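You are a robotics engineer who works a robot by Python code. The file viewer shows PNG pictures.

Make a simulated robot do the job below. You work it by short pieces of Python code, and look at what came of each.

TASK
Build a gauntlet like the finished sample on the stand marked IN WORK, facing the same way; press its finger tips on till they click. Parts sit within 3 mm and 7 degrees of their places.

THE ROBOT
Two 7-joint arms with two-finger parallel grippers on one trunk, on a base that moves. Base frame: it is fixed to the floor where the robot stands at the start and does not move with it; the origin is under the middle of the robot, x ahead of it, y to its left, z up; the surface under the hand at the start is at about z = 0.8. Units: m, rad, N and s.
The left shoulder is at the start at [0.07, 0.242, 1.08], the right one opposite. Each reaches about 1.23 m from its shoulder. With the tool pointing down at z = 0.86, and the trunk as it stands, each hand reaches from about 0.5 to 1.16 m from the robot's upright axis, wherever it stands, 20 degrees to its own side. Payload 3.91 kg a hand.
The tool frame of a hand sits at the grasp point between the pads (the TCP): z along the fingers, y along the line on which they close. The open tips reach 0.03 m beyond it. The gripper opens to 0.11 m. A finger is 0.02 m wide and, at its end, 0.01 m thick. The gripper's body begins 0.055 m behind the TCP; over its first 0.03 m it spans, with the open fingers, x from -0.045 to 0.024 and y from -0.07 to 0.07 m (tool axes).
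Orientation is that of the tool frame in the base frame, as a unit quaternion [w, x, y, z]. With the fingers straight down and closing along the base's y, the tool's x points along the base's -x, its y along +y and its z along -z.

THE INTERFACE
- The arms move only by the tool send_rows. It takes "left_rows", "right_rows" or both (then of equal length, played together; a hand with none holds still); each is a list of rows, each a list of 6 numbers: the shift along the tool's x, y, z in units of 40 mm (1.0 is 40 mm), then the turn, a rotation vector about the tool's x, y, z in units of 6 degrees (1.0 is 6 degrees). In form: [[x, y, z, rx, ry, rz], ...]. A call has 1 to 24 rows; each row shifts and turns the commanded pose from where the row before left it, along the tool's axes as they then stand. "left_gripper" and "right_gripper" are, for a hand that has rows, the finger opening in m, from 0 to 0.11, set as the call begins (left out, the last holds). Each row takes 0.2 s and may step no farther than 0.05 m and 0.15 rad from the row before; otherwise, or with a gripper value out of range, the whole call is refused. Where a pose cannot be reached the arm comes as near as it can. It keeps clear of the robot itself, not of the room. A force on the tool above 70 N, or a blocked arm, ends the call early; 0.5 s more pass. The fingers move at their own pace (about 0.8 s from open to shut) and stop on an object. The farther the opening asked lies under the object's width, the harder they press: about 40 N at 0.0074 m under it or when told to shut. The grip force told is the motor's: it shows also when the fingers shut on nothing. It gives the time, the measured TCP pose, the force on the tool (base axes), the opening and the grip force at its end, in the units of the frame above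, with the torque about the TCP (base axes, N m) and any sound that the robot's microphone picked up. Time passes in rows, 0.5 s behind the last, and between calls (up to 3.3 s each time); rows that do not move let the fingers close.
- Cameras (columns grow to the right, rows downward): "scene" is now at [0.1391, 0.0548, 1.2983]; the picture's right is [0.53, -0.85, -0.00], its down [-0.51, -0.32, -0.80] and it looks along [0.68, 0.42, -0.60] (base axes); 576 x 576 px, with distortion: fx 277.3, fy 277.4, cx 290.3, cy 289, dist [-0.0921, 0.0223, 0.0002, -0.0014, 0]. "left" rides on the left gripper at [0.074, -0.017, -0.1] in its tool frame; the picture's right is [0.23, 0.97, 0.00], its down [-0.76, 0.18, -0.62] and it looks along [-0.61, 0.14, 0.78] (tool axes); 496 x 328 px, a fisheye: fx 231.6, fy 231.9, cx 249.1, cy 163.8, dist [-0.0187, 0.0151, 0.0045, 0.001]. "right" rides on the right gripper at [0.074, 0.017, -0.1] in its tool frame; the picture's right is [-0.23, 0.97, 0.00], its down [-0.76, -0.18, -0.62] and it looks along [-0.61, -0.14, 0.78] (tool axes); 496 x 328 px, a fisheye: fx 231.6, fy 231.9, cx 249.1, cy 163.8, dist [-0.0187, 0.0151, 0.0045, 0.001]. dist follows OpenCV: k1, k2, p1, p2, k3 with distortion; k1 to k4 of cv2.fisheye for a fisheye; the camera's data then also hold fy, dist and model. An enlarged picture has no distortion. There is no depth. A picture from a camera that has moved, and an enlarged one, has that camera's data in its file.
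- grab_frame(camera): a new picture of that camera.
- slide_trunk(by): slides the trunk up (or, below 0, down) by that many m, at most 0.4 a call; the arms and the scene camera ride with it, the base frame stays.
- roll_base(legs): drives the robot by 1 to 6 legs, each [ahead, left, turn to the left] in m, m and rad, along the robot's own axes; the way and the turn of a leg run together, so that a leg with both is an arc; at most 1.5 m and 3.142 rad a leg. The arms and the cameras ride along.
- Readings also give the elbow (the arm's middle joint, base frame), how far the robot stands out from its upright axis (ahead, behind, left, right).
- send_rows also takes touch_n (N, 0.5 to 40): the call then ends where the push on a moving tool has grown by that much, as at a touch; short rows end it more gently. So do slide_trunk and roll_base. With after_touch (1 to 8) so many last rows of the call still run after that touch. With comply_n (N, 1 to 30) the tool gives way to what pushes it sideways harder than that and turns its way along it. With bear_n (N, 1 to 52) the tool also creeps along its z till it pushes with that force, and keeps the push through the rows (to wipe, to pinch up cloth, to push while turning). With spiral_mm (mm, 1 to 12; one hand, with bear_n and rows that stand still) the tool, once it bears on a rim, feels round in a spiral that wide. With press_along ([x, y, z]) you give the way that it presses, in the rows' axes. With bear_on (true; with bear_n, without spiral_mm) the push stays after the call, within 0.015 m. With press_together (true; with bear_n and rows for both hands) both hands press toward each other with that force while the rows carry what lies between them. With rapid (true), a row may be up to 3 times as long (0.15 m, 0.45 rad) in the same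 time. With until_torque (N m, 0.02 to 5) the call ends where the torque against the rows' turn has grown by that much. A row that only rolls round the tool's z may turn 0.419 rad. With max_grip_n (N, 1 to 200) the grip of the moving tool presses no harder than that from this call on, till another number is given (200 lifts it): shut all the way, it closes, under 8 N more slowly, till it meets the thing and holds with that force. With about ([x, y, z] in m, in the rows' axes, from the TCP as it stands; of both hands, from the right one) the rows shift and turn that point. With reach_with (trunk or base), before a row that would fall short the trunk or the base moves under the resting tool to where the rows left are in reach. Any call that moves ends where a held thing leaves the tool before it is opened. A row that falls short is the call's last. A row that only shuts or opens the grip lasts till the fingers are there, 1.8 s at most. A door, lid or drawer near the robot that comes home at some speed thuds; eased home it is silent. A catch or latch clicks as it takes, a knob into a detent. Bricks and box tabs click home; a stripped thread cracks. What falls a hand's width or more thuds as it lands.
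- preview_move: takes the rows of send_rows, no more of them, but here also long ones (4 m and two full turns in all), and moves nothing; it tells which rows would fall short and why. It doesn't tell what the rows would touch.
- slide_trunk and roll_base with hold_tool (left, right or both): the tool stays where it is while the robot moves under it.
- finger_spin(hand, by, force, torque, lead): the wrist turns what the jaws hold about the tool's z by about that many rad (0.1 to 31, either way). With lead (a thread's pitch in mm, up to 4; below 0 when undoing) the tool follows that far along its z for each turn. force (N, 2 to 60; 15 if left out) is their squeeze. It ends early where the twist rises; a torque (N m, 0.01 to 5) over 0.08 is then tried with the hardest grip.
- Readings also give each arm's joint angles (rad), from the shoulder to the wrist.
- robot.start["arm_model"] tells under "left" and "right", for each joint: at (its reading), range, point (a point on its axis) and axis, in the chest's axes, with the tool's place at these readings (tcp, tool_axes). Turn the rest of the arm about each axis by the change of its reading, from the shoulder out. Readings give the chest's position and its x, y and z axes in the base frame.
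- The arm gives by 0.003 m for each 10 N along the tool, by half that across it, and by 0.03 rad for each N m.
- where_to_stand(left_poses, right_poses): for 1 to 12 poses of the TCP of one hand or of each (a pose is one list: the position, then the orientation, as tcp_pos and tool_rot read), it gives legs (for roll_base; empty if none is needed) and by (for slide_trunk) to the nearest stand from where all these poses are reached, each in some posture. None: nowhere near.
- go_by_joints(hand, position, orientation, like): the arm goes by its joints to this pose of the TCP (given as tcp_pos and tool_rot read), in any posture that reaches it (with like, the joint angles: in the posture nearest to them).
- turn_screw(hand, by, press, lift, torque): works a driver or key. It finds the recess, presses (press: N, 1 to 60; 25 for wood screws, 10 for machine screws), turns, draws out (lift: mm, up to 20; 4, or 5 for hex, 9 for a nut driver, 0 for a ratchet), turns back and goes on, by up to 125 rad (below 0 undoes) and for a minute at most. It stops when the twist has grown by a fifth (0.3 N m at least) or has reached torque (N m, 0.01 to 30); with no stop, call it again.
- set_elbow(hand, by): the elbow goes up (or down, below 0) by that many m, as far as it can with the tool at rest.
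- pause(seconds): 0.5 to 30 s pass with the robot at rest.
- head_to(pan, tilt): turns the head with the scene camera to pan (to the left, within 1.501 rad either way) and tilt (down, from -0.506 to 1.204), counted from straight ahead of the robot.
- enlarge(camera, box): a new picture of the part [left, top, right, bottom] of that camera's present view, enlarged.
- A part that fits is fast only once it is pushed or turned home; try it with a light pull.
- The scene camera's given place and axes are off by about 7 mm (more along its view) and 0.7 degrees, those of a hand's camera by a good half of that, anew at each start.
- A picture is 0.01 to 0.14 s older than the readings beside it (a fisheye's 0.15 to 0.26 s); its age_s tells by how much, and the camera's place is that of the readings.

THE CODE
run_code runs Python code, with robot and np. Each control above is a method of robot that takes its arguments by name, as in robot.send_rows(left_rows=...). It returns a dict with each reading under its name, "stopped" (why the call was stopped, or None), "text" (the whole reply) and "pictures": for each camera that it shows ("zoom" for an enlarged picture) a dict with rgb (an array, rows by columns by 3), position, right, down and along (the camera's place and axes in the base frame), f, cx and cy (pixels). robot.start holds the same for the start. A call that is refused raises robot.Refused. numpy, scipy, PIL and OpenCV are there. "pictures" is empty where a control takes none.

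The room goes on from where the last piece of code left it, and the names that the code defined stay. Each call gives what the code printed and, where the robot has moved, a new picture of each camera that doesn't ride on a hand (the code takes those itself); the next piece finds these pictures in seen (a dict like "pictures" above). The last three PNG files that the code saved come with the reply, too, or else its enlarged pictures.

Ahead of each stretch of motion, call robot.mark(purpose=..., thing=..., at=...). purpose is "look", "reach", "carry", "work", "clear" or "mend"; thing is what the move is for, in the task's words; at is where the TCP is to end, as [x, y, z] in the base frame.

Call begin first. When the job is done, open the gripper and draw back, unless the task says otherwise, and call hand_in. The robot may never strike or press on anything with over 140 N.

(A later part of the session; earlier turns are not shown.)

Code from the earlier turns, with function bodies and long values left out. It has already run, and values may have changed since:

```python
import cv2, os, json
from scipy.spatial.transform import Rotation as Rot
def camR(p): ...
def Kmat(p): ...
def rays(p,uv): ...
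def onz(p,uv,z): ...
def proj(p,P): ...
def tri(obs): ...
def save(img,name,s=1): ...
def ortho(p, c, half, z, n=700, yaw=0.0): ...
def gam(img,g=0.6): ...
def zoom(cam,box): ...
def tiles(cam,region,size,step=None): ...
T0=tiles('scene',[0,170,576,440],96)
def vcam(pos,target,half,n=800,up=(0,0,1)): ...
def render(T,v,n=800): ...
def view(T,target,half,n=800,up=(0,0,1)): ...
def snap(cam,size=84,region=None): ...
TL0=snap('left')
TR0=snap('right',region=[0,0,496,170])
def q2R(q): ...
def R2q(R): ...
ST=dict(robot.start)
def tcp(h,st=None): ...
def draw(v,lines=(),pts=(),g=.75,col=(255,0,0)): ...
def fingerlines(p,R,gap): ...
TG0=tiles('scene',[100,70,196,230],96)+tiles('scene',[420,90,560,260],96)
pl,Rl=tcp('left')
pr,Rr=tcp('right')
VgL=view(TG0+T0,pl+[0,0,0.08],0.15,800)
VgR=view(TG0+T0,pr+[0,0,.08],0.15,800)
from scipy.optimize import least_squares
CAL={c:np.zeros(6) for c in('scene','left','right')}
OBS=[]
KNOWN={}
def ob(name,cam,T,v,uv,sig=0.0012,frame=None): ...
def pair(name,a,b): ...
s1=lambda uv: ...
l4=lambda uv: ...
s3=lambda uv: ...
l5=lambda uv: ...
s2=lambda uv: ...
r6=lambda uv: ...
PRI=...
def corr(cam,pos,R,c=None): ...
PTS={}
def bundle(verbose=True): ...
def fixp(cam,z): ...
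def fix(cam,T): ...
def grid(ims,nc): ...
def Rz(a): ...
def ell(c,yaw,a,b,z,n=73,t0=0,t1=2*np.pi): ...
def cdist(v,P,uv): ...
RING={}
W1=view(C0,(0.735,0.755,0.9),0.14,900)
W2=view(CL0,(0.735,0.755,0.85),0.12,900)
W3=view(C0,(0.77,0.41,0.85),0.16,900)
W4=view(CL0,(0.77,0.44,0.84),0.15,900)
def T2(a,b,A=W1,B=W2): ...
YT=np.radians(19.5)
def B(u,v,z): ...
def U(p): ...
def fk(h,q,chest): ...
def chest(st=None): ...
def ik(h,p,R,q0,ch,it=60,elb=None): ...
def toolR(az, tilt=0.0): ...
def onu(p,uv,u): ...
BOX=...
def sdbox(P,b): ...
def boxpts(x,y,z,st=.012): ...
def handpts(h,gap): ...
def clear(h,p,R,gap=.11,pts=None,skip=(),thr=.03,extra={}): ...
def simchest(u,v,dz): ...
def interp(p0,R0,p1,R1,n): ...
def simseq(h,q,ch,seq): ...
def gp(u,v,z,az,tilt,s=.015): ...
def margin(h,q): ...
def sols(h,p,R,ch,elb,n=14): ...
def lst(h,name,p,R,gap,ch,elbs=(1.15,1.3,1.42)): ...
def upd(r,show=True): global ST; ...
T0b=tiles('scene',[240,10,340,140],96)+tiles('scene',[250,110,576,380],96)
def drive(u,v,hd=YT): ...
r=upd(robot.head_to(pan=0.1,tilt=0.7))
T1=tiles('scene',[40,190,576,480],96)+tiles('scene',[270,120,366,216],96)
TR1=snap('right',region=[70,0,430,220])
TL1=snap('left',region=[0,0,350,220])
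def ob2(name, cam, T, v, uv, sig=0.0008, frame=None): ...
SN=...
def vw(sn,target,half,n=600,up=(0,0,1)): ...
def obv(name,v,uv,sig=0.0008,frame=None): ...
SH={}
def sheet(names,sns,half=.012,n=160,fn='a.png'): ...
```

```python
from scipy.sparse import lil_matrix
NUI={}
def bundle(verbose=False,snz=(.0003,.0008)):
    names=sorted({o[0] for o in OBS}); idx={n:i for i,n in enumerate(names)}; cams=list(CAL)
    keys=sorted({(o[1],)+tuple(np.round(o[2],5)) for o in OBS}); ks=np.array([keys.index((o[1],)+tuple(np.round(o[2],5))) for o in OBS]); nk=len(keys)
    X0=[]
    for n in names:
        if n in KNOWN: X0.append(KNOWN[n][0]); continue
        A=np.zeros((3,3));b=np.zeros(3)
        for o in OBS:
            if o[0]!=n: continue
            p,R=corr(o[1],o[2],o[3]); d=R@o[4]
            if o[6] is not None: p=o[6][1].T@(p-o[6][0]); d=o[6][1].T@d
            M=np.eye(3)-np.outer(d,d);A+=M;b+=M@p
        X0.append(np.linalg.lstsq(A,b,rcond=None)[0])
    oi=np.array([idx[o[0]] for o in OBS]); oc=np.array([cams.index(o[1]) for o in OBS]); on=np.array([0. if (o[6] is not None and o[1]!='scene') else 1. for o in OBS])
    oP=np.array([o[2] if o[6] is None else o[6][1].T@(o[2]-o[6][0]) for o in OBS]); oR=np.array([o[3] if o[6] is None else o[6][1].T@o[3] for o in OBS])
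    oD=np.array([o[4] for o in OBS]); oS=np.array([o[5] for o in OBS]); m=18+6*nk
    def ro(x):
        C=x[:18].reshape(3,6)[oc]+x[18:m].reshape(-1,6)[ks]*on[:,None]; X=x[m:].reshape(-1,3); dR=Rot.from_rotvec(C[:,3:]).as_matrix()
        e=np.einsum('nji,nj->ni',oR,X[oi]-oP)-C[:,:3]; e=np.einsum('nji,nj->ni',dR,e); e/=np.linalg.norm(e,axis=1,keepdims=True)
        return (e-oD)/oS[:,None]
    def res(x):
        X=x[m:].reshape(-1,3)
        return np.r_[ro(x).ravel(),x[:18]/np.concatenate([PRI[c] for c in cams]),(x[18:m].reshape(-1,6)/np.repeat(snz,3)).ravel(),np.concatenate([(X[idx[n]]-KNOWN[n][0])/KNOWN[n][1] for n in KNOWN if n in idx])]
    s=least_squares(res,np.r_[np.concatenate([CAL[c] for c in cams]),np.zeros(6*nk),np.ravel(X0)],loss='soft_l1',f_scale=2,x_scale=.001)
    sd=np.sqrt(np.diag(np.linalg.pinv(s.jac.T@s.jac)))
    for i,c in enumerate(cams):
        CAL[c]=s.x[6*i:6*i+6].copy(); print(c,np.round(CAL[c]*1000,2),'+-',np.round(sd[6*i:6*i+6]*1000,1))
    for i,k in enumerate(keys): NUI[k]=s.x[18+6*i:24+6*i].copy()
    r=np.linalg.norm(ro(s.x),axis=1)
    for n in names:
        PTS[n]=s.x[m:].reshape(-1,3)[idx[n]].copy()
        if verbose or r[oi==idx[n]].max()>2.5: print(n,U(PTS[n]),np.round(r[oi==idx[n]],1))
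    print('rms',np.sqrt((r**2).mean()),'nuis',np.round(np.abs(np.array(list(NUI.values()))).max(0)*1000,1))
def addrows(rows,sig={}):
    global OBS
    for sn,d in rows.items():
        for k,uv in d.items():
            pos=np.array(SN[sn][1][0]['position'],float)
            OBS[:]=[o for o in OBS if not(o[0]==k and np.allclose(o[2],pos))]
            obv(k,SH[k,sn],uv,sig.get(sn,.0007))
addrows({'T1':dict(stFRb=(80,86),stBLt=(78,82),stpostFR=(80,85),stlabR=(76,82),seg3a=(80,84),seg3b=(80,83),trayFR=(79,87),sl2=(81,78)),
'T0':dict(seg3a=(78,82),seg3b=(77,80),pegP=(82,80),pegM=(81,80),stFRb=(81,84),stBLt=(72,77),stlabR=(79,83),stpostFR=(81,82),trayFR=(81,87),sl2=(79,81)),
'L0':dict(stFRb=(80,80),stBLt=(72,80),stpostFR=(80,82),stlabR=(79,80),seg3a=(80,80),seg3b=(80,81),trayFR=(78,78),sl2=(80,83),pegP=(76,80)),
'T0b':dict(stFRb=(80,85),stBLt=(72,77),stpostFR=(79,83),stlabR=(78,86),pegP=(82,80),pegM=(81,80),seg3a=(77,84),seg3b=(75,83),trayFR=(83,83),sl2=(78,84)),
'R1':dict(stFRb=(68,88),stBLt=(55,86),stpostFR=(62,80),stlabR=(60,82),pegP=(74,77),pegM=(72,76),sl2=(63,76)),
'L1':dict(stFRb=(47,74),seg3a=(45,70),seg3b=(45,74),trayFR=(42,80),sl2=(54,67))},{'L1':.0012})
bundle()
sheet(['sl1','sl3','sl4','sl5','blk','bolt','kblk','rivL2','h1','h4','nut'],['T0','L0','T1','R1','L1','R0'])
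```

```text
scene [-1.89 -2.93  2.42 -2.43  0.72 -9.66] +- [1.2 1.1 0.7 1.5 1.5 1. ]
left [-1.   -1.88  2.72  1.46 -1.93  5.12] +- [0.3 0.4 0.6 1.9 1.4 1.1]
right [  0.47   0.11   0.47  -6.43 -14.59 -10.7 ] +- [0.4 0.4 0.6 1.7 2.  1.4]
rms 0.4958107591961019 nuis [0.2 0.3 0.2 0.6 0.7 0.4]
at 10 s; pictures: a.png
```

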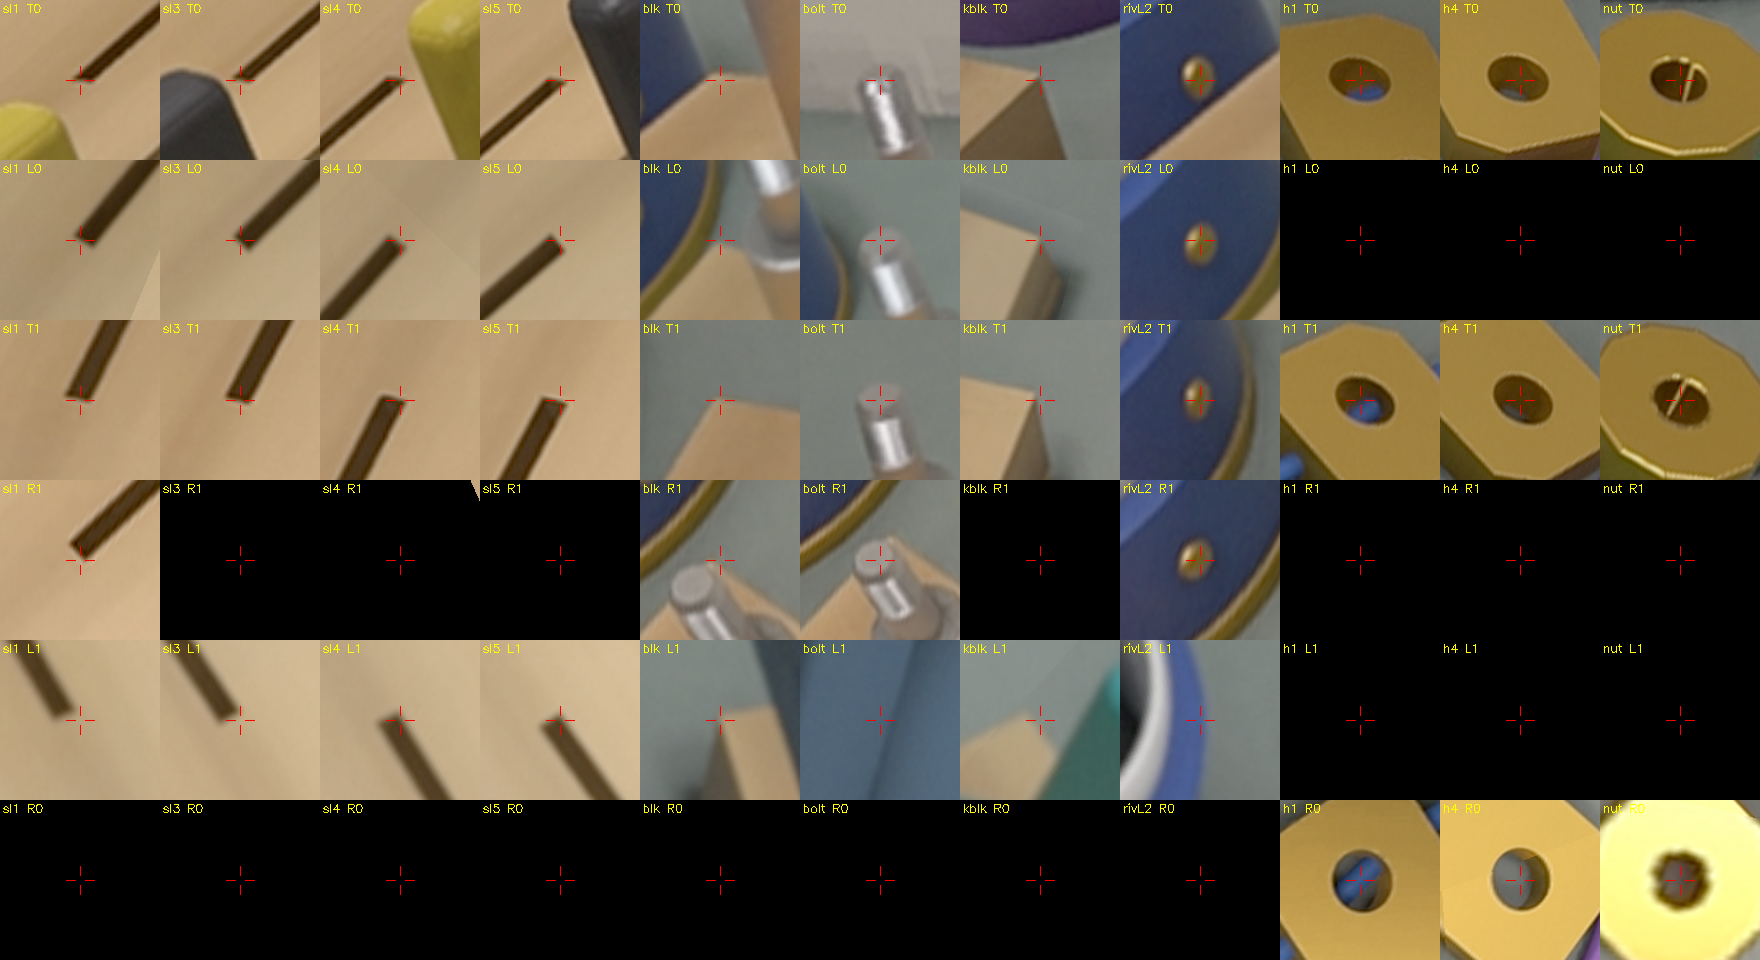

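```python
addrows({'T0':dict(sl1=(82,80),sl3=(82,80),sl4=(75,80),sl5=(76,81),blk=(70,73),bolt=(80,78),kblk=(80,74),rivL2=(78,78),h1=(79,79),h4=(78,78),nut=(79,79)),
'L0':dict(sl1=(83,83),sl3=(80,84),sl4=(77,81),sl5=(77,82),blk=(70,83),bolt=(82,82),kblk=(80,76),rivL2=(81,84)),
'T1':dict(sl1=(76,79),sl3=(77,80),sl4=(75,78),sl5=(75,81),blk=(75,78),bolt=(79,80),kblk=(78,72),rivL2=(78,79),h1=(85,80),h4=(83,79),nut=(82,82)),
'R1':dict(sl1=(76,72),bolt=(74,77),rivL2=(76,79)),
'L1':dict(sl1=(66,74),sl3=(70,76),sl4=(68,79),sl5=(70,80),blk=(80,75),kblk=(70,70)),
'R0':dict(h1=(82,81),h4=(81,79),nut=(81,80))})
bundle()
UP=B(1,0,0)
X1=vw('R1',B(.89,.13,.83),.17,1000,UP); X2=vw('T1',B(.88,.13,.86),.2,1000)
save(np.hstack([gam(X1['rgb'],.75),gam(X2['rgb'],.7)]),'a.png')
X3=vw('T0b',B(1.05,1.28,1.05),.12,500); X4=vw('T1',B(1.05,1.28,1.05),.12,500); X5=vw('R1',B(.944,.471,.9),.11,500,UP)
save(np.hstack([gam(X3['rgb'],.9),gam(X4['rgb'],.9),gam(X5['rgb'],.7)]),'b.png')
```

```text
scene [-1.37 -2.85  2.37 -2.29  0.03 -9.73] +- [0.9 1.  0.6 1.4 1.2 0.8]
left [-1.05 -1.8   2.73  2.15 -1.4   4.97] +- [0.3 0.4 0.6 1.7 1.2 1. ]
right [  0.41   0.1    0.49  -6.51 -14.21 -10.8 ] +- [0.4 0.4 0.6 1.7 1.6 1.2]
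rms 0.49399386216229546 nuis [0.3 0.5 0.3 0.9 0.6 0.3]
at 10 s; pictures: a.png, b.png
```

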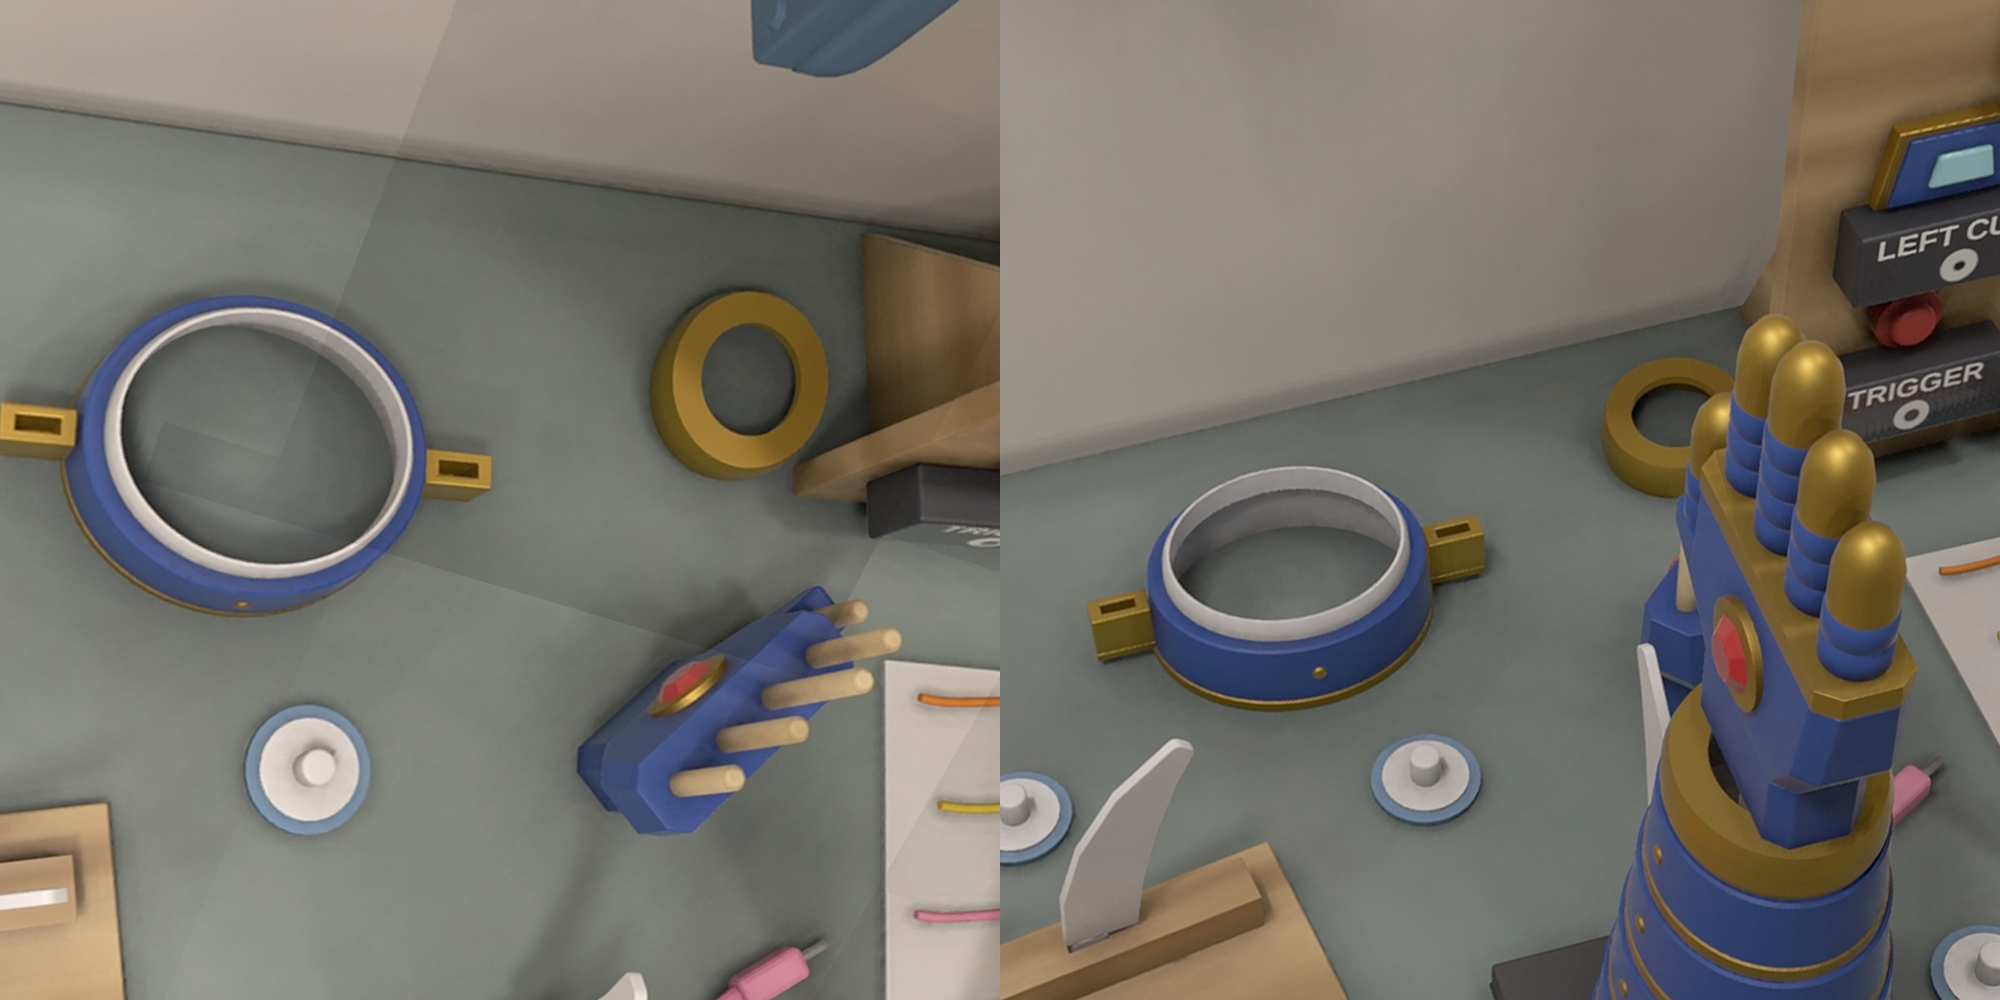

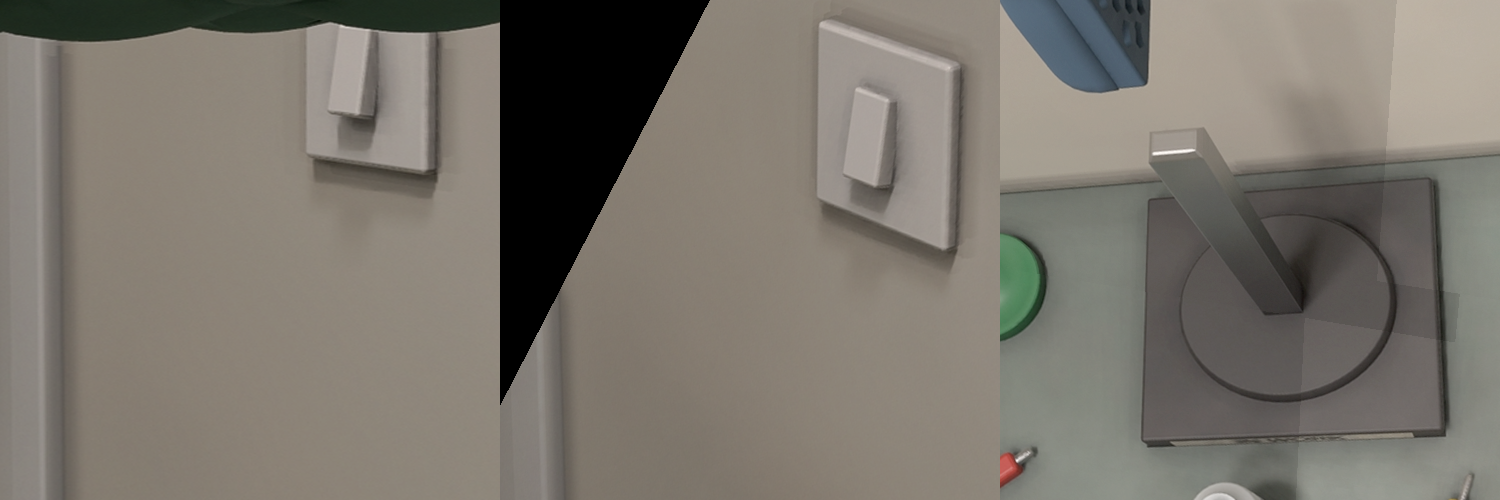

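```python
def tr(*o):
    x,e=tri(list(o)); return np.round(U(x),4),np.round(e*1000,1)
print('wall',tr((X3,(437,174)),(X4,(456,251))),tr((X3,(307,154)),(X4,(318,198))))
print('sockL',tr((X1,(37,423)),(X2,(118,606))),'sockR',tr((X1,(458,470)),(X2,(453,529))))
print('board',U(onz(X1,(795,494),.8)),U(onz(X1,(795,468),.8)),U(onz(X1,(864,235),.8)))
print('posttop',tr((X5,(177,141)),(W1,(432,66))))
def edgefit(f,x0,views,it=(10,5,3),prior=None,show=False):
    # f(x)-> list of (P[n,3], channel fn, sign, view indices) ; finds edges along the curves' normals
    x=np.array(x0,float)
    for rad in it:
        data=[]
        for ci,(P,chn,sg,vis) in enumerate(f(x)):
            for vi in vis:
                v=views[vi]; key=('ch',chn.__name__)
                if key not in v: v[key]=cv2.GaussianBlur(chn(v['rgb'].astype(np.float32)),(0,0),1.0)
                q=proj(v,P); t=np.gradient(q,axis=0); t/=np.linalg.norm(t,axis=1,keepdims=True); nrm=np.c_[t[:,1],-t[:,0]]
                s=np.arange(-rad-1,rad+1.01,.25); S=(q[:,None]+nrm[:,None]*s[None,:,None]).astype(np.float32)
                pr=cv2.remap(v[key],S[...,0],S[...,1],cv2.INTER_LINEAR); g=(pr[:,8:]-pr[:,:-8]); g=g*sg if sg else np.abs(g)
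                j=g.argmax(1); gm=g.max(1); ok=(j>0)&(j<g.shape[1]-1)&(gm>.35*np.percentile(gm,80))&(gm>1.5)
                data.append((ci,vi,ok,(q+nrm*s[4:-4][j][:,None])[ok],nrm[ok]))
        def res(x):
            C=f(x); r=[((proj(views[vi],C[ci][0])[ok]-e)*n).sum(1) for ci,vi,ok,e,n in data]
            return np.concatenate(r+([prior(x)] if prior else []))
        s=least_squares(res,x,loss='cauchy',f_scale=1.,x_scale=.001); x=s.x
    if show: print('n',len(s.fun),'med',np.round(np.median(np.abs(s.fun)),2))
    return x
def lum(I): return I.mean(2)
def red(I): return I[...,0]
def blue(I): return I[...,2]-I[...,0]*.5-I[...,1]*.5
def gold(I): return I[...,0]*.7+I[...,1]*.3-I[...,2]
def fitell(v,z,pts,x0):
    s=least_squares(lambda x:cdist(v,ell(x[:2],x[2],x[3],x[4],z,300),pts),x0,x_scale=.001); return s.x
def fitell2(obs,x0):
    s=least_squares(lambda x:np.concatenate([cdist(v,ell(x[:2],x[2],x[3],x[4],x[5],300),p) for v,p in obs]),x0,x_scale=.001); x=s.x
    print(U([x[0],x[1],x[5]]),'yaw',round(np.degrees(x[2]-YT),1),'ab',x[3:5],np.round(s.fun.std(),1)); return x
e0=fitell2([(X1,[(120,430),(150,355),(250,312),(350,345),(408,450),(370,535),(275,565),(170,525)]),(X2,[(169,556),(215,492),(300,468),(370,483),(403,531),(360,598),(280,621),(200,602)])],[*B(.906,.214,0)[:2],YT+1.55,.047,.04,.842])
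ec=fitell2([(X1,[(701,380),(720,333),(752,323),(795,378),(778,425),(748,435)]),(X2,[(632,418),(650,393),(680,384),(640,437),(672,447)])],[*B(.9445,.035,0)[:2],YT,.022,.018,.818])
Y1=vw('R1',B(.945,.035,.81),.05,600,UP);Y2=vw('T1',B(.945,.035,.81),.05,600);Y3=vw('T0',B(.945,.035,.81),.05,600)
save(np.hstack([draw(v,[ell(ec[:2],ec[2],ec[3],ec[4],ec[5])]) for v in(Y1,Y2,Y3)]),'a.png')
```

```text
wall (array([1.0291, 1.1189, 1.1042]), array([0.3, 0.3])) (array([1.0234, 1.2018, 1.1056]), array([0.6, 0.6]))
sockL (array([0.9047, 0.2842, 0.8251]), array([0.2, 0.2])) sockR (array([0.8998, 0.1438, 0.8273]), array([0.2, 0.2]))
board [ 0.9069 -0.0013  0.8   ] [ 0.917  -0.0017  0.8   ] [ 1.0142 -0.036   0.8   ]
posttop (array([0.9437, 0.471 , 1.0233]), array([0.6, 0.6]))
[0.9024 0.2132 0.8407] yaw 85.9 ab [0.0474 0.0413] 0.9
[0.9468 0.0235 0.8113] yaw -20.7 ab [0.0213 0.0201] 1.7
at 10 s; pictures: a.png
```

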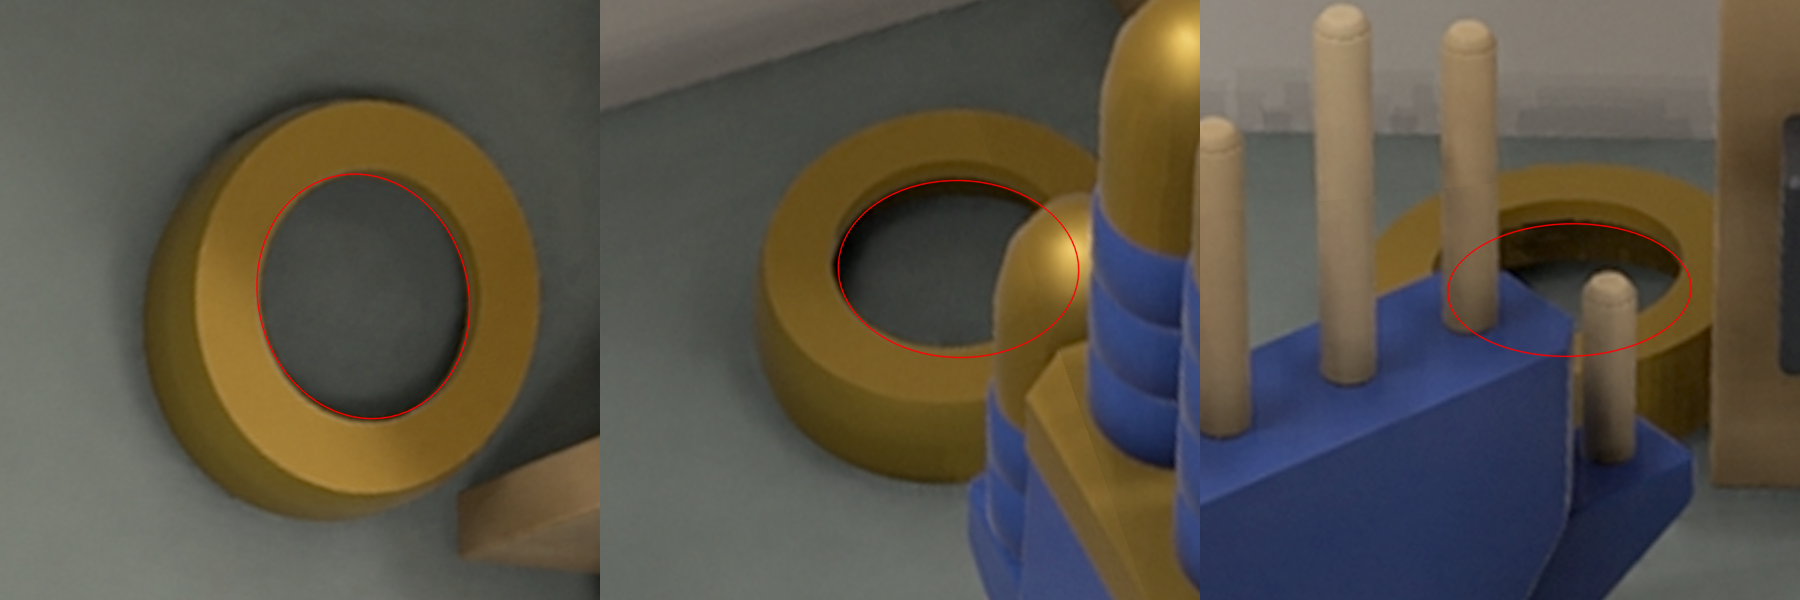

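```python
BOX['wall']=(1.027,1.2,-2,2,0,2.5)
ec=fitell2([(Y1,[(198,290),(235,165),(300,112),(370,100),(470,145),(538,280),(505,420),(440,478),(370,493),(280,462),(220,385)]),(Y2,[(166,270),(200,180),(280,125),(355,110),(450,128),(210,350),(290,395),(360,403)]),(Y3,[(180,245),(235,197),(370,166),(470,180)])],[*B(.9445,.025,0)[:2],YT,.034,.03,.816])
ec2=fitell2([(Y1,[(259,295),(290,205),(365,171),(440,205),(480,295),(440,395),(370,423),(295,385)]),(Y2,[(236,262),(270,195),(355,161),(430,180),(280,328),(355,348)])],[*B(.9445,.025,0)[:2],YT,.022,.019,.816])
# ring model: bottom (ab,bb); returns edge curves for a view
def arc(c,yaw,a,b,z,v,near=True,span=70,n=40):
    d=v['position'][:2]-np.array(c[:2]); t=np.arctan2(d[1],d[0])-yaw+(0 if near else np.pi); return ell(c,yaw,a,b,z,n,t-np.radians(span),t+np.radians(span))
Z1=vw('R1',B(.902,.213,.82),.09,800,UP);Z2=vw('T1',B(.902,.213,.82),.09,800)
def ringlines(c,yaw,a,b,z0): return [ell(c,yaw,a,b,z0),ell(c,yaw,a-.0035,b-.0033,z0+.032),ell(c,yaw,a-.0095,b-.0085,z0+.032),ell(c,yaw,a-.0118,b-.0102,z0+.042)]
save(np.hstack([draw(v,ringlines(e0[:2],YT+np.radians(88),.0595,.051,.7995)) for v in(Z1,Z2)]),'a.png')
SS=[vw('R1',B(.944,.471,.815),.085,600,UP),vw('T1',B(.944,.471,.815),.085,600),vw('L0',B(.944,.471,.815),.085,600)]
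SC=B(.9437,.471,0)
def rect(c,yaw,a,b,z): return np.array([[a,b,0],[a,-b,0],[-a,-b,0],[-a,b,0],[a,b,0]])@Rz(yaw).T+[c[0],c[1],z]
save(np.hstack([draw(v,[ell(SC,YT+np.pi/2,.0525,.0445,.822),rect(SC,YT,.063,.075,.812),rect(SC,YT,.007,.01,.822),rect(SC,YT,.007,.01,1.021)],g=.55) for v in SS]),'b.png')
```

```text
[0.9459 0.0243 0.8155] yaw -29.6 ab [0.0348 0.0316] 1.2
[0.9456 0.0244 0.8156] yaw -32.6 ab [0.0223 0.0202] 1.4
at 10 s; pictures: a.png, b.png
```

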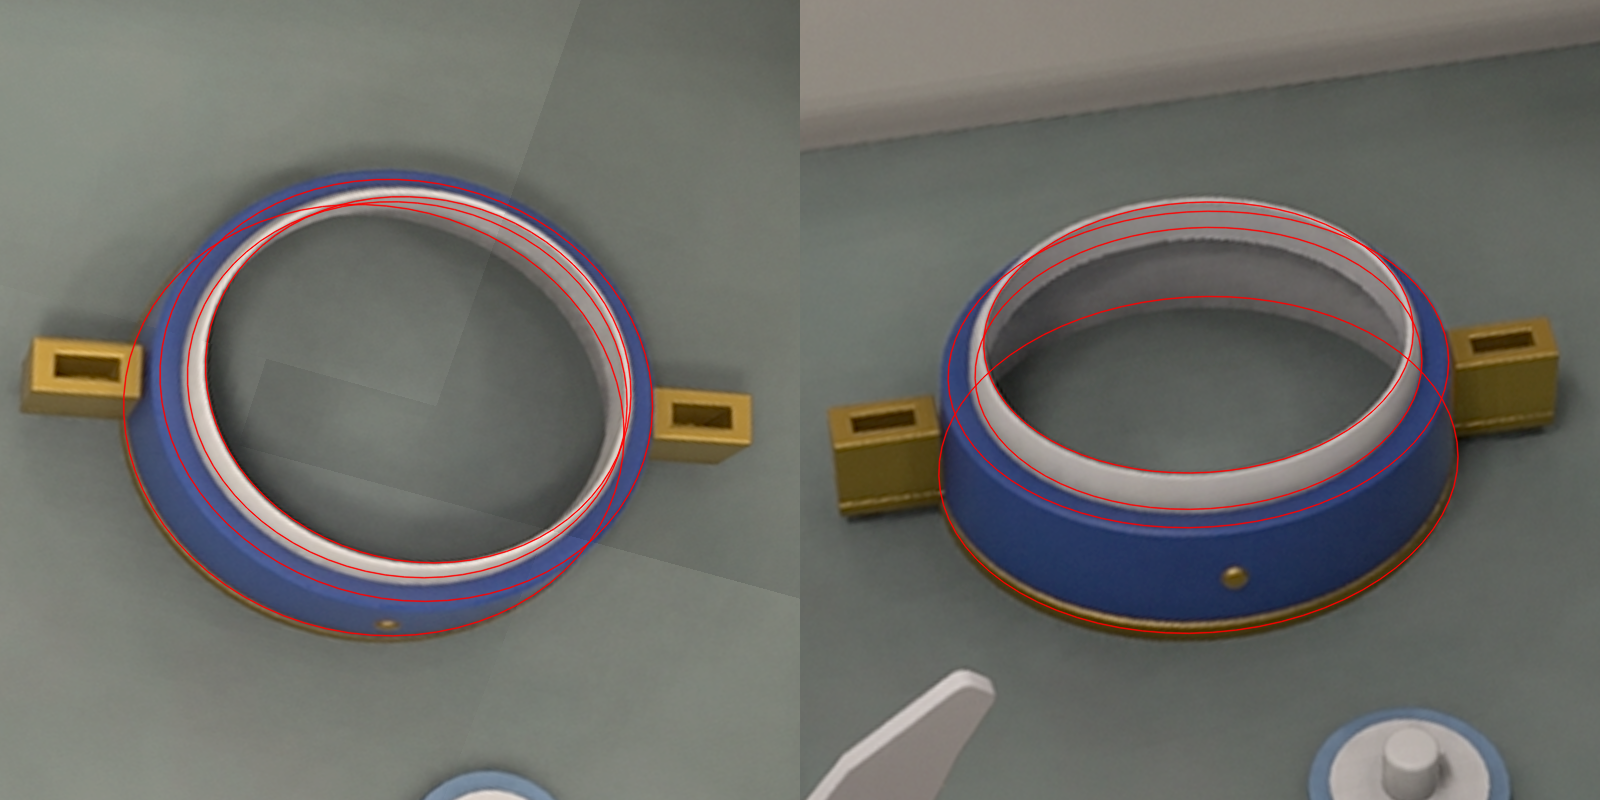

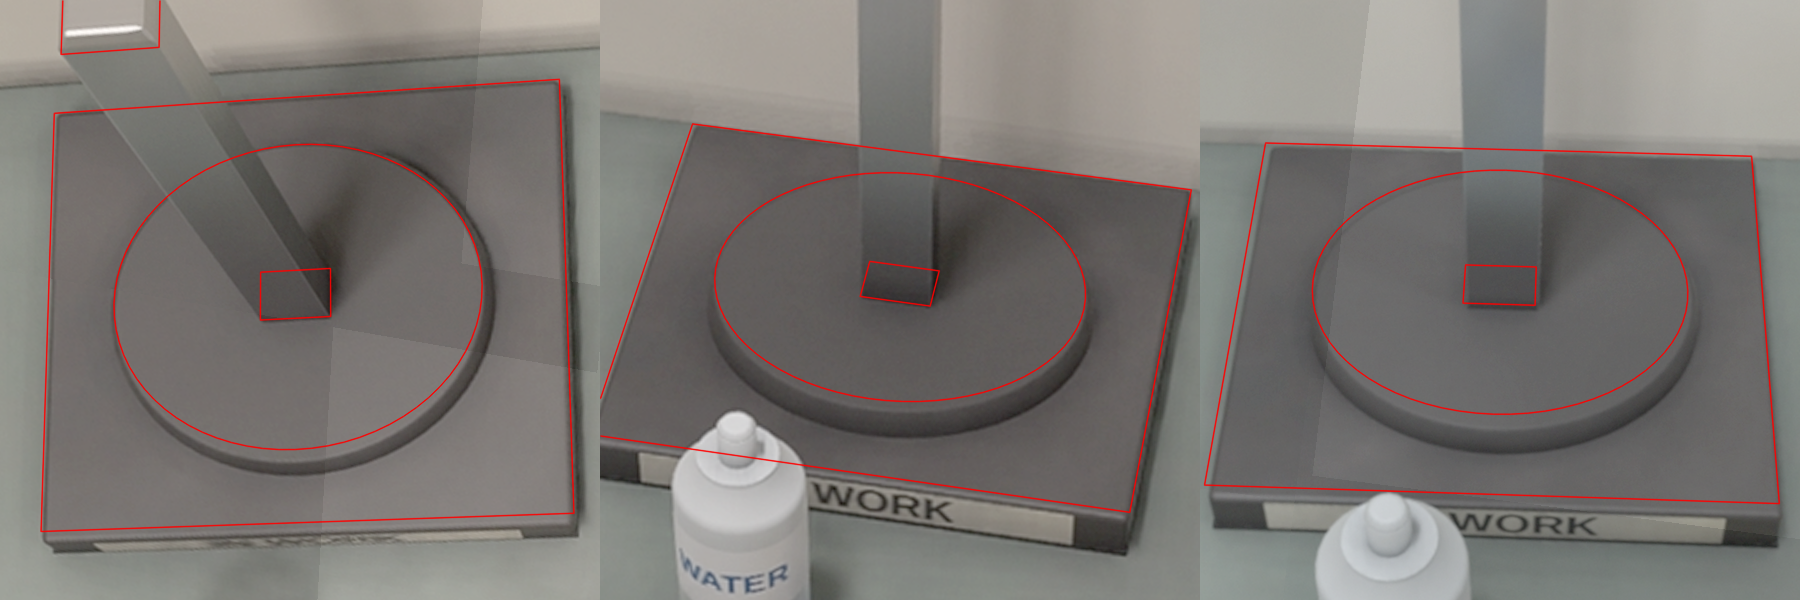

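```python
def white(I): return I[...,0]*.5+I[...,1]*.5
def arcR(c,R,a,b,z,v,near=True,span=70,n=40):
    d=R.T@(v['position']-c); t0=np.arctan2(d[1],d[0])+(0 if near else np.pi); t=np.linspace(t0-np.radians(span),t0+np.radians(span),n)
    return np.c_[a*np.cos(t),b*np.sin(t),np.full(n,z)]@R.T+c
# shape: a0,b0,da,db, gold top z, shoulder (inset,z), collar base (inset,z), collar top inner (inset,z)
SHP=np.array([.0605,.053,.0047,.0041,.0032,.0035,.031,.0098,.032,.0132,.042])
def ringcurves(c,R,k,v,vi,S=None,which='ABCDE'):
    S=SHP if S is None else S; a=S[0]-k*S[2];b=S[1]-k*S[3]; q=.9; o=[]
    if 'A' in which: o.append((arcR(c,R,a,b,0,v,1,55),gold,0,[vi]))
    if 'B' in which: o.append((arcR(c,R,a-.0004,b-.0004,S[4],v,1,60),blue,0,[vi]))
    if 'C' in which:
        P=arcR(c,R,a-S[5],b-S[5]*q,S[6],v,0,85,60); o.append((P[:14],blue,0,[vi])); o.append((P[-14:],blue,0,[vi]))
    if 'D' in which: o.append((arcR(c,R,a-S[7],b-S[7]*q,S[8],v,1,70),blue,0,[vi]))
    if 'E' in which: o.append((arcR(c,R,a-S[9],b-S[9]*q,S[10],v,1,75),white,0,[vi]))
    return o
RG={0:[*B(.9024,.2135,0)[:2],YT+np.radians(88)],1:list(RING['L1'][:3]),2:list(RING['R2'][:3]),3:list(RING['R1'][:3]),4:list(RING['L2'][:3])}
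RVs={0:['R1','T1'],1:['T0','T1','L1'],2:['T0','R0'],3:['T0','T1'],4:['L0','T1','R1']}
VV=[];VK=[]
for k in RG:
    for sn in RVs[k]: VV.append(vw(sn,[*RG[k][:2],.82],.07,450,B(.5,0,1)));VK.append(k)
def f(x):
    o=[]
    for i,(v,k) in enumerate(zip(VV,VK)): o+=ringcurves(np.r_[x[3*k:3*k+2],x[15]],Rz(x[3*k+2]),k,v,i,x[16:])
    return o
x0=np.r_[np.ravel([RG[k] for k in range(5)]),.7995,SHP]
x=edgefit(f,x0,VV,it=(6,4,3,2),show=True)
for k in RG: RG[k]=x[3*k:3*k+3]; print(k,U([*RG[k][:2],x[15]]),round(np.degrees(RG[k][2]-YT),1))
SHP=x[16:];print(SHP); ZT=x[15]
C=f(x); save(grid([draw(v,[c[0] for c in C if c[3]==[i]]) for i,v in enumerate(VV)],4),'a.png')
a=tri([(dict(VgL,position=Rl.T@(VgL['position']-pl)*[1,-1,1],right=Rl.T@VgL['right']*[1,-1,1],down=Rl.T@VgL['down']*[1,-1,1],along=Rl.T@VgL['along']*[1,-1,1]),(240,330)),(dict(VgR,position=Rr.T@(VgR['position']-pr),right=Rr.T@VgR['right'],down=Rr.T@VgR['down'],along=Rr.T@VgR['along']),(374,365))]); print('cam cube',a)
```

```text
n 1731 med 0.41
0 [0.9024 0.214  0.7982] 88.2
1 [0.635  0.8891 0.7982] -8.8
2 [ 0.5568 -0.3927  0.7982] -91.9
3 [ 0.5442 -0.1441  0.7982] 2.7
4 [0.9108 0.8634 0.7982] -6.6
[0.0592 0.052  0.0047 0.0043 0.006  0.0022 0.0329 0.0087 0.034  0.0122 0.0432]
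cam cube (array([ 0.0742,  0.0131, -0.1113]), array([0.0023, 0.0023]))
at 10 s; pictures: a.png
```

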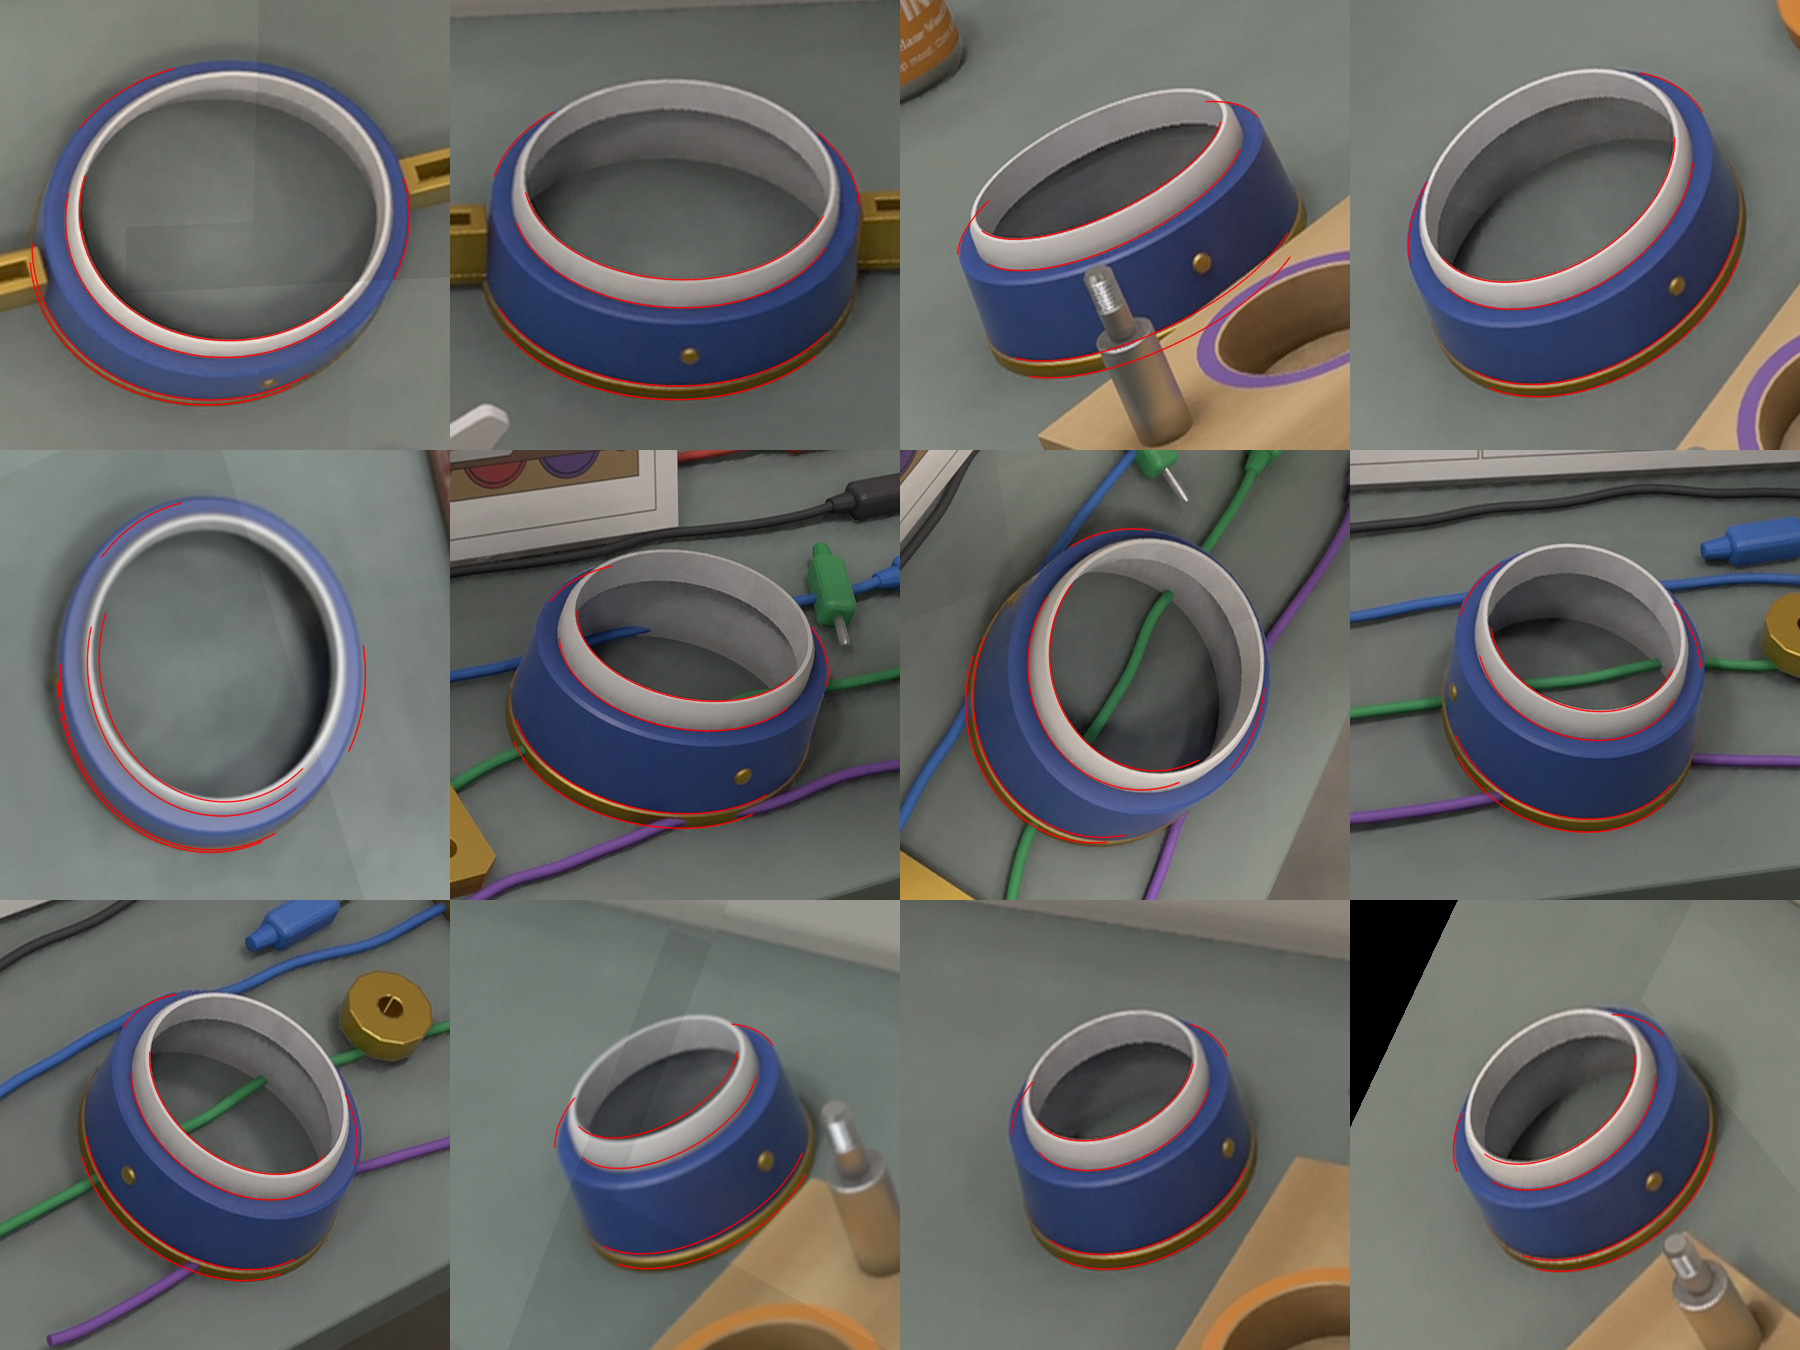

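```python
def qnow(h): return np.array(ST[h+'_joint angles'],float)
def simj(h,q0,q1,gap=.11,n=20,thr=.06):
    ch=chest(); worst={}
    for t in np.linspace(0,1,n+1):
        p,R,pts,_=fk(h,q0+(q1-q0)*t,ch)
        for k,d in clear(h,p,R,gap,pts,thr=thr).items():
            if k not in worst or d<worst[k][0]: worst[k]=(d,round(t,2))
        if round(t*n)%4==0: print('   ',round(t,2),np.round(U(p),2),'elb',np.round(U(pts[3]),2))
    print(worst)
pR2,RR2=gp(.5568,-.3927,.822+.08,88.1,50); lst('right','R2pre',pR2,RR2,.11,chest(),elbs=(1.25,1.33,1.4))
pL,RL=gp(.9024,.214,.823+.075,-91.8,50); lst('left','r0pre',pL,RL,.11,chest(),elbs=(1.2,1.28,1.35))
print(U(PTS['rivL2']),U(PTS['rivL1']))
```

```text
R2pre
   1.25 [-1.    1.35  0.57  1.56  2.34 -1.37  1.16] [ 0.11 -0.45  1.25] {}
   1.25 [-1.    1.35  0.57  1.56 -0.81  1.37 -1.98] [ 0.11 -0.45  1.25] {}
   1.33 [ 1.13  1.67 -1.77  1.56 -0.57  1.24 -2.14] [ 0.16 -0.46  1.33] {}
   1.4 [-0.23  1.76 -0.63  1.56 -0.3   1.15 -2.34] [ 0.22 -0.45  1.4 ] {}
   1.4 [-0.23  1.76 -0.63  1.56  2.84 -1.15  0.8 ] [ 0.22 -0.45  1.4 ] {}
   1.4 [ 1.78  0.53  2.33  1.56 -2.08 -1.58 -0.19] [ 0.62 -0.22  1.4 ] {}
r0pre
   1.2 [ 1.33  0.45 -1.79  1.49 -1.01  0.57 -1.02] [0.66 0.77 1.2 ] {'fore-post': 24}
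   1.2 [ 1.33  0.45 -1.79  1.49  2.13 -0.57  2.12] [0.66 0.77 1.2 ] {'fore-post': 24}
   1.28 [ 1.51  0.39 -2.07  1.49 -0.57  0.43 -1.3 ] [0.69 0.74 1.28] {'fore-post': 28}
   1.28 [ 1.51  0.39 -2.07  1.49  2.57 -0.43  1.84] [0.69 0.74 1.28] {'fore-post': 28}
   1.35 [ 1.66  0.29 -2.32  1.49  0.04  0.38 -1.76] [0.7  0.7  1.35] {'fore-post': 36}
[0.9135 0.8301 0.8161] [0.629  0.8434 0.8169]
at 10 s; pictures: none, as the robot has not moved
```

```python
from scipy.interpolate import PchipInterpolator, CubicSpline
def path(p0,R0,wps,vmax=.04,wmax=.12,nmin=3,n=None,rnd=.05,rotwin=(0,1)):
    # wps: list of (p,R or None); corners rounded; eased in and out. returns list of poses
    P=[np.array(p0,float)]+[np.array(w[0],float) for w in wps]; pts=[P[0]]; mark=[0]
    for i in range(1,len(P)-1):
        a=P[i-1]-P[i];b=P[i+1]-P[i];la,lb=np.linalg.norm(a),np.linalg.norm(b)
        ra=min(rnd,la*.5);rb=min(rnd,lb*.5); A=P[i]+a/max(la,1e-9)*ra;Bq=P[i]+b/max(lb,1e-9)*rb
        for t in np.linspace(0,1,11): pts.append((1-t)**2*A+2*t*(1-t)*P[i]+t*t*Bq)
        mark.append(len(pts)-6)
    pts.append(P[-1]);mark.append(len(pts)-1); pts=np.array(pts)
    s=np.r_[0,np.cumsum(np.linalg.norm(np.diff(pts,axis=0),axis=1)+1e-6)]
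    ks=[0.];kR=[R0]
    for m,w in zip(mark[1:],wps):
        if w[1] is not None: ks.append(s[m]);kR.append(w[1])
    if ks[-1]<s[-1]: ks.append(s[-1]);kR.append(kR[-1])
    def pose(x):
        i=min(np.searchsorted(ks,x,side='right')-1,len(ks)-2); t=(x-ks[i])/(ks[i+1]-ks[i])
        return np.array([np.interp(x,s,pts[:,j]) for j in range(3)]),kR[i]@Rot.from_rotvec(Rot.from_matrix(kR[i].T@kR[i+1]).as_rotvec()*t).as_matrix()
    xs=np.linspace(0,s[-1],300); ps=[pose(x) for x in xs]
    c=np.r_[0,np.cumsum([max(np.linalg.norm(b[0]-a[0])/vmax,np.linalg.norm(Rot.from_matrix(a[1].T@b[1]).as_rotvec())/wmax,1e-9) for a,b in zip(ps,ps[1:])])]
    if n is None: n=max(nmin,int(np.ceil(c[-1]+min(2,c[-1]))))
    w=np.minimum(1,np.minimum(np.arange(1,n+1),np.arange(n,0,-1))/3.); cum=np.cumsum(w)/w.sum()*c[-1]
    return [pose(np.interp(v,c,xs)) for v in cum]
def torows(p,R,poses):
    rows=[]
    for p1,R1 in poses:
        rows.append([float(a) for a in np.r_[R.T@(p1-p)/.04,Rot.from_matrix(R.T@R1).as_rotvec()/np.radians(6)]]); p,R=p1,R1
    return rows
def simp(h,poses,gap=.11,thr=.03,skip=(),q=None,held=None):
    ch=chest(); q=qnow(h) if q is None else q; worst={}; mm=9
    for i,(p,R) in enumerate(poses):
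        q,e=ik(h,p,R,q,ch); pts=fk(h,q,ch)[2]; mm=min(mm,margin(h,q)); c=clear(h,p,R,gap,pts,skip,thr)
        if held is not None:
            for n_,b in BOX.items():
                d=sdbox(U(p+held@R.T),b).min()
                if d<thr and n_ not in skip: c['held-'+n_]=round(d*1000)
        for k,d in c.items():
            if k not in worst or d<worst[k][0]: worst[k]=(d,i)
        if e>2e-3: worst['IK']=(round(e,3),i)
    print(len(poses),'rows; q',np.round(q,2),'margin',round(mm,2),'elb',np.round(U(pts[3]),2),worst); return q
def rep(h):
    p,R=tcp(h); print(h,'U',U(p),'F',np.round(U(ST[h+'_ft_force']),1),'T',np.round(U(ST[h+'_ft_torque']),2),'gap',ST[h+'_finger_gap'],ST[h+'_gripper_force'],'q',np.round(qnow(h),2),'elb',np.round(U(ST[h+'_elbow']),2))
def run(h,poses,grip=None,show=True,**kw):
    p,R=tcp(h); rows=torows(p,R,poses)
    k=int(np.ceil(len(rows)/24)); m=int(np.ceil(len(rows)/k))
    for i in range(0,len(rows),m):
        a={h+'_rows':rows[i:i+m]}
        if grip is not None and i==0: a[h+'_gripper']=float(grip)
        r=upd(robot.send_rows(**a,**kw),show)
        if r['stopped']: break
    p,R=tcp(h)
    if show: rep(h); print('   err mm',np.round(U(p-poses[-1][0])*1000,1),'mrad',np.round(U(Rot.from_matrix(R@poses[-1][1].T).as_rotvec())*1000,1))
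    return r
def prev(h,poses):
    p,R=tcp(h); print(robot.preview_move(**{h+'_rows':torows(p,R,poses)[:24]})['text'])
PP=path(*tcp('right'),[(B(.66,-.05,1.29),None),(B(.56,-.38,1.08),None),(pR2,RR2)],vmax=.047,rnd=.15)
simp('right',PP,thr=.06); prev('right',PP)
q1=np.array([1.51,0.39,-2.07,1.49,-0.57,0.43,-1.3]); simj('left',qnow('left'),q1)
```

```text
23 rows; q [ 0.81  1.67 -1.49  1.56 -0.53  1.22 -2.17] margin 0.06 elb [ 0.17 -0.46  1.34] {'fing-card2': (59, 16), 'body-card2': (59, 17), 'fing-card1': (43, 21), 'body-card1': (57, 21), 'fing-card0': (31, 22)}
every row is in reach
    0.0 [0.62 0.98 1.34] elb [0.13 1.08 1.51]
    0.2 [0.76 1.03 1.17] elb [0.19 1.11 1.35]
    0.4 [0.92 0.92 1.06] elb [0.32 1.08 1.24]
    0.6 [1.03 0.67 1.01] elb [0.46 1.   1.19]
    0.8 [1.01 0.38 0.99] elb [0.6  0.89 1.21]
    1.0 [0.9  0.23 0.91] elb [0.69 0.74 1.28]
{'fing-wall': (-56, np.float64(0.6)), 'body-wall': (5, np.float64(0.8)), 'cam-wall': (-13, np.float64(0.75)), 'neck-wall': (46, np.float64(0.75)), 'body-post': (-7, np.float64(0.8)), 'fing-post': (30, np.float64(0.75)), 'neck-post': (-38, np.float64(0.8)), 'wrist-post': (-15, np.float64(0.85)), 'cam-post': (50, np.float64(0.8)), 'fore-post': (-8, np.float64(0.85))}
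at 10 s; pictures: scene
```

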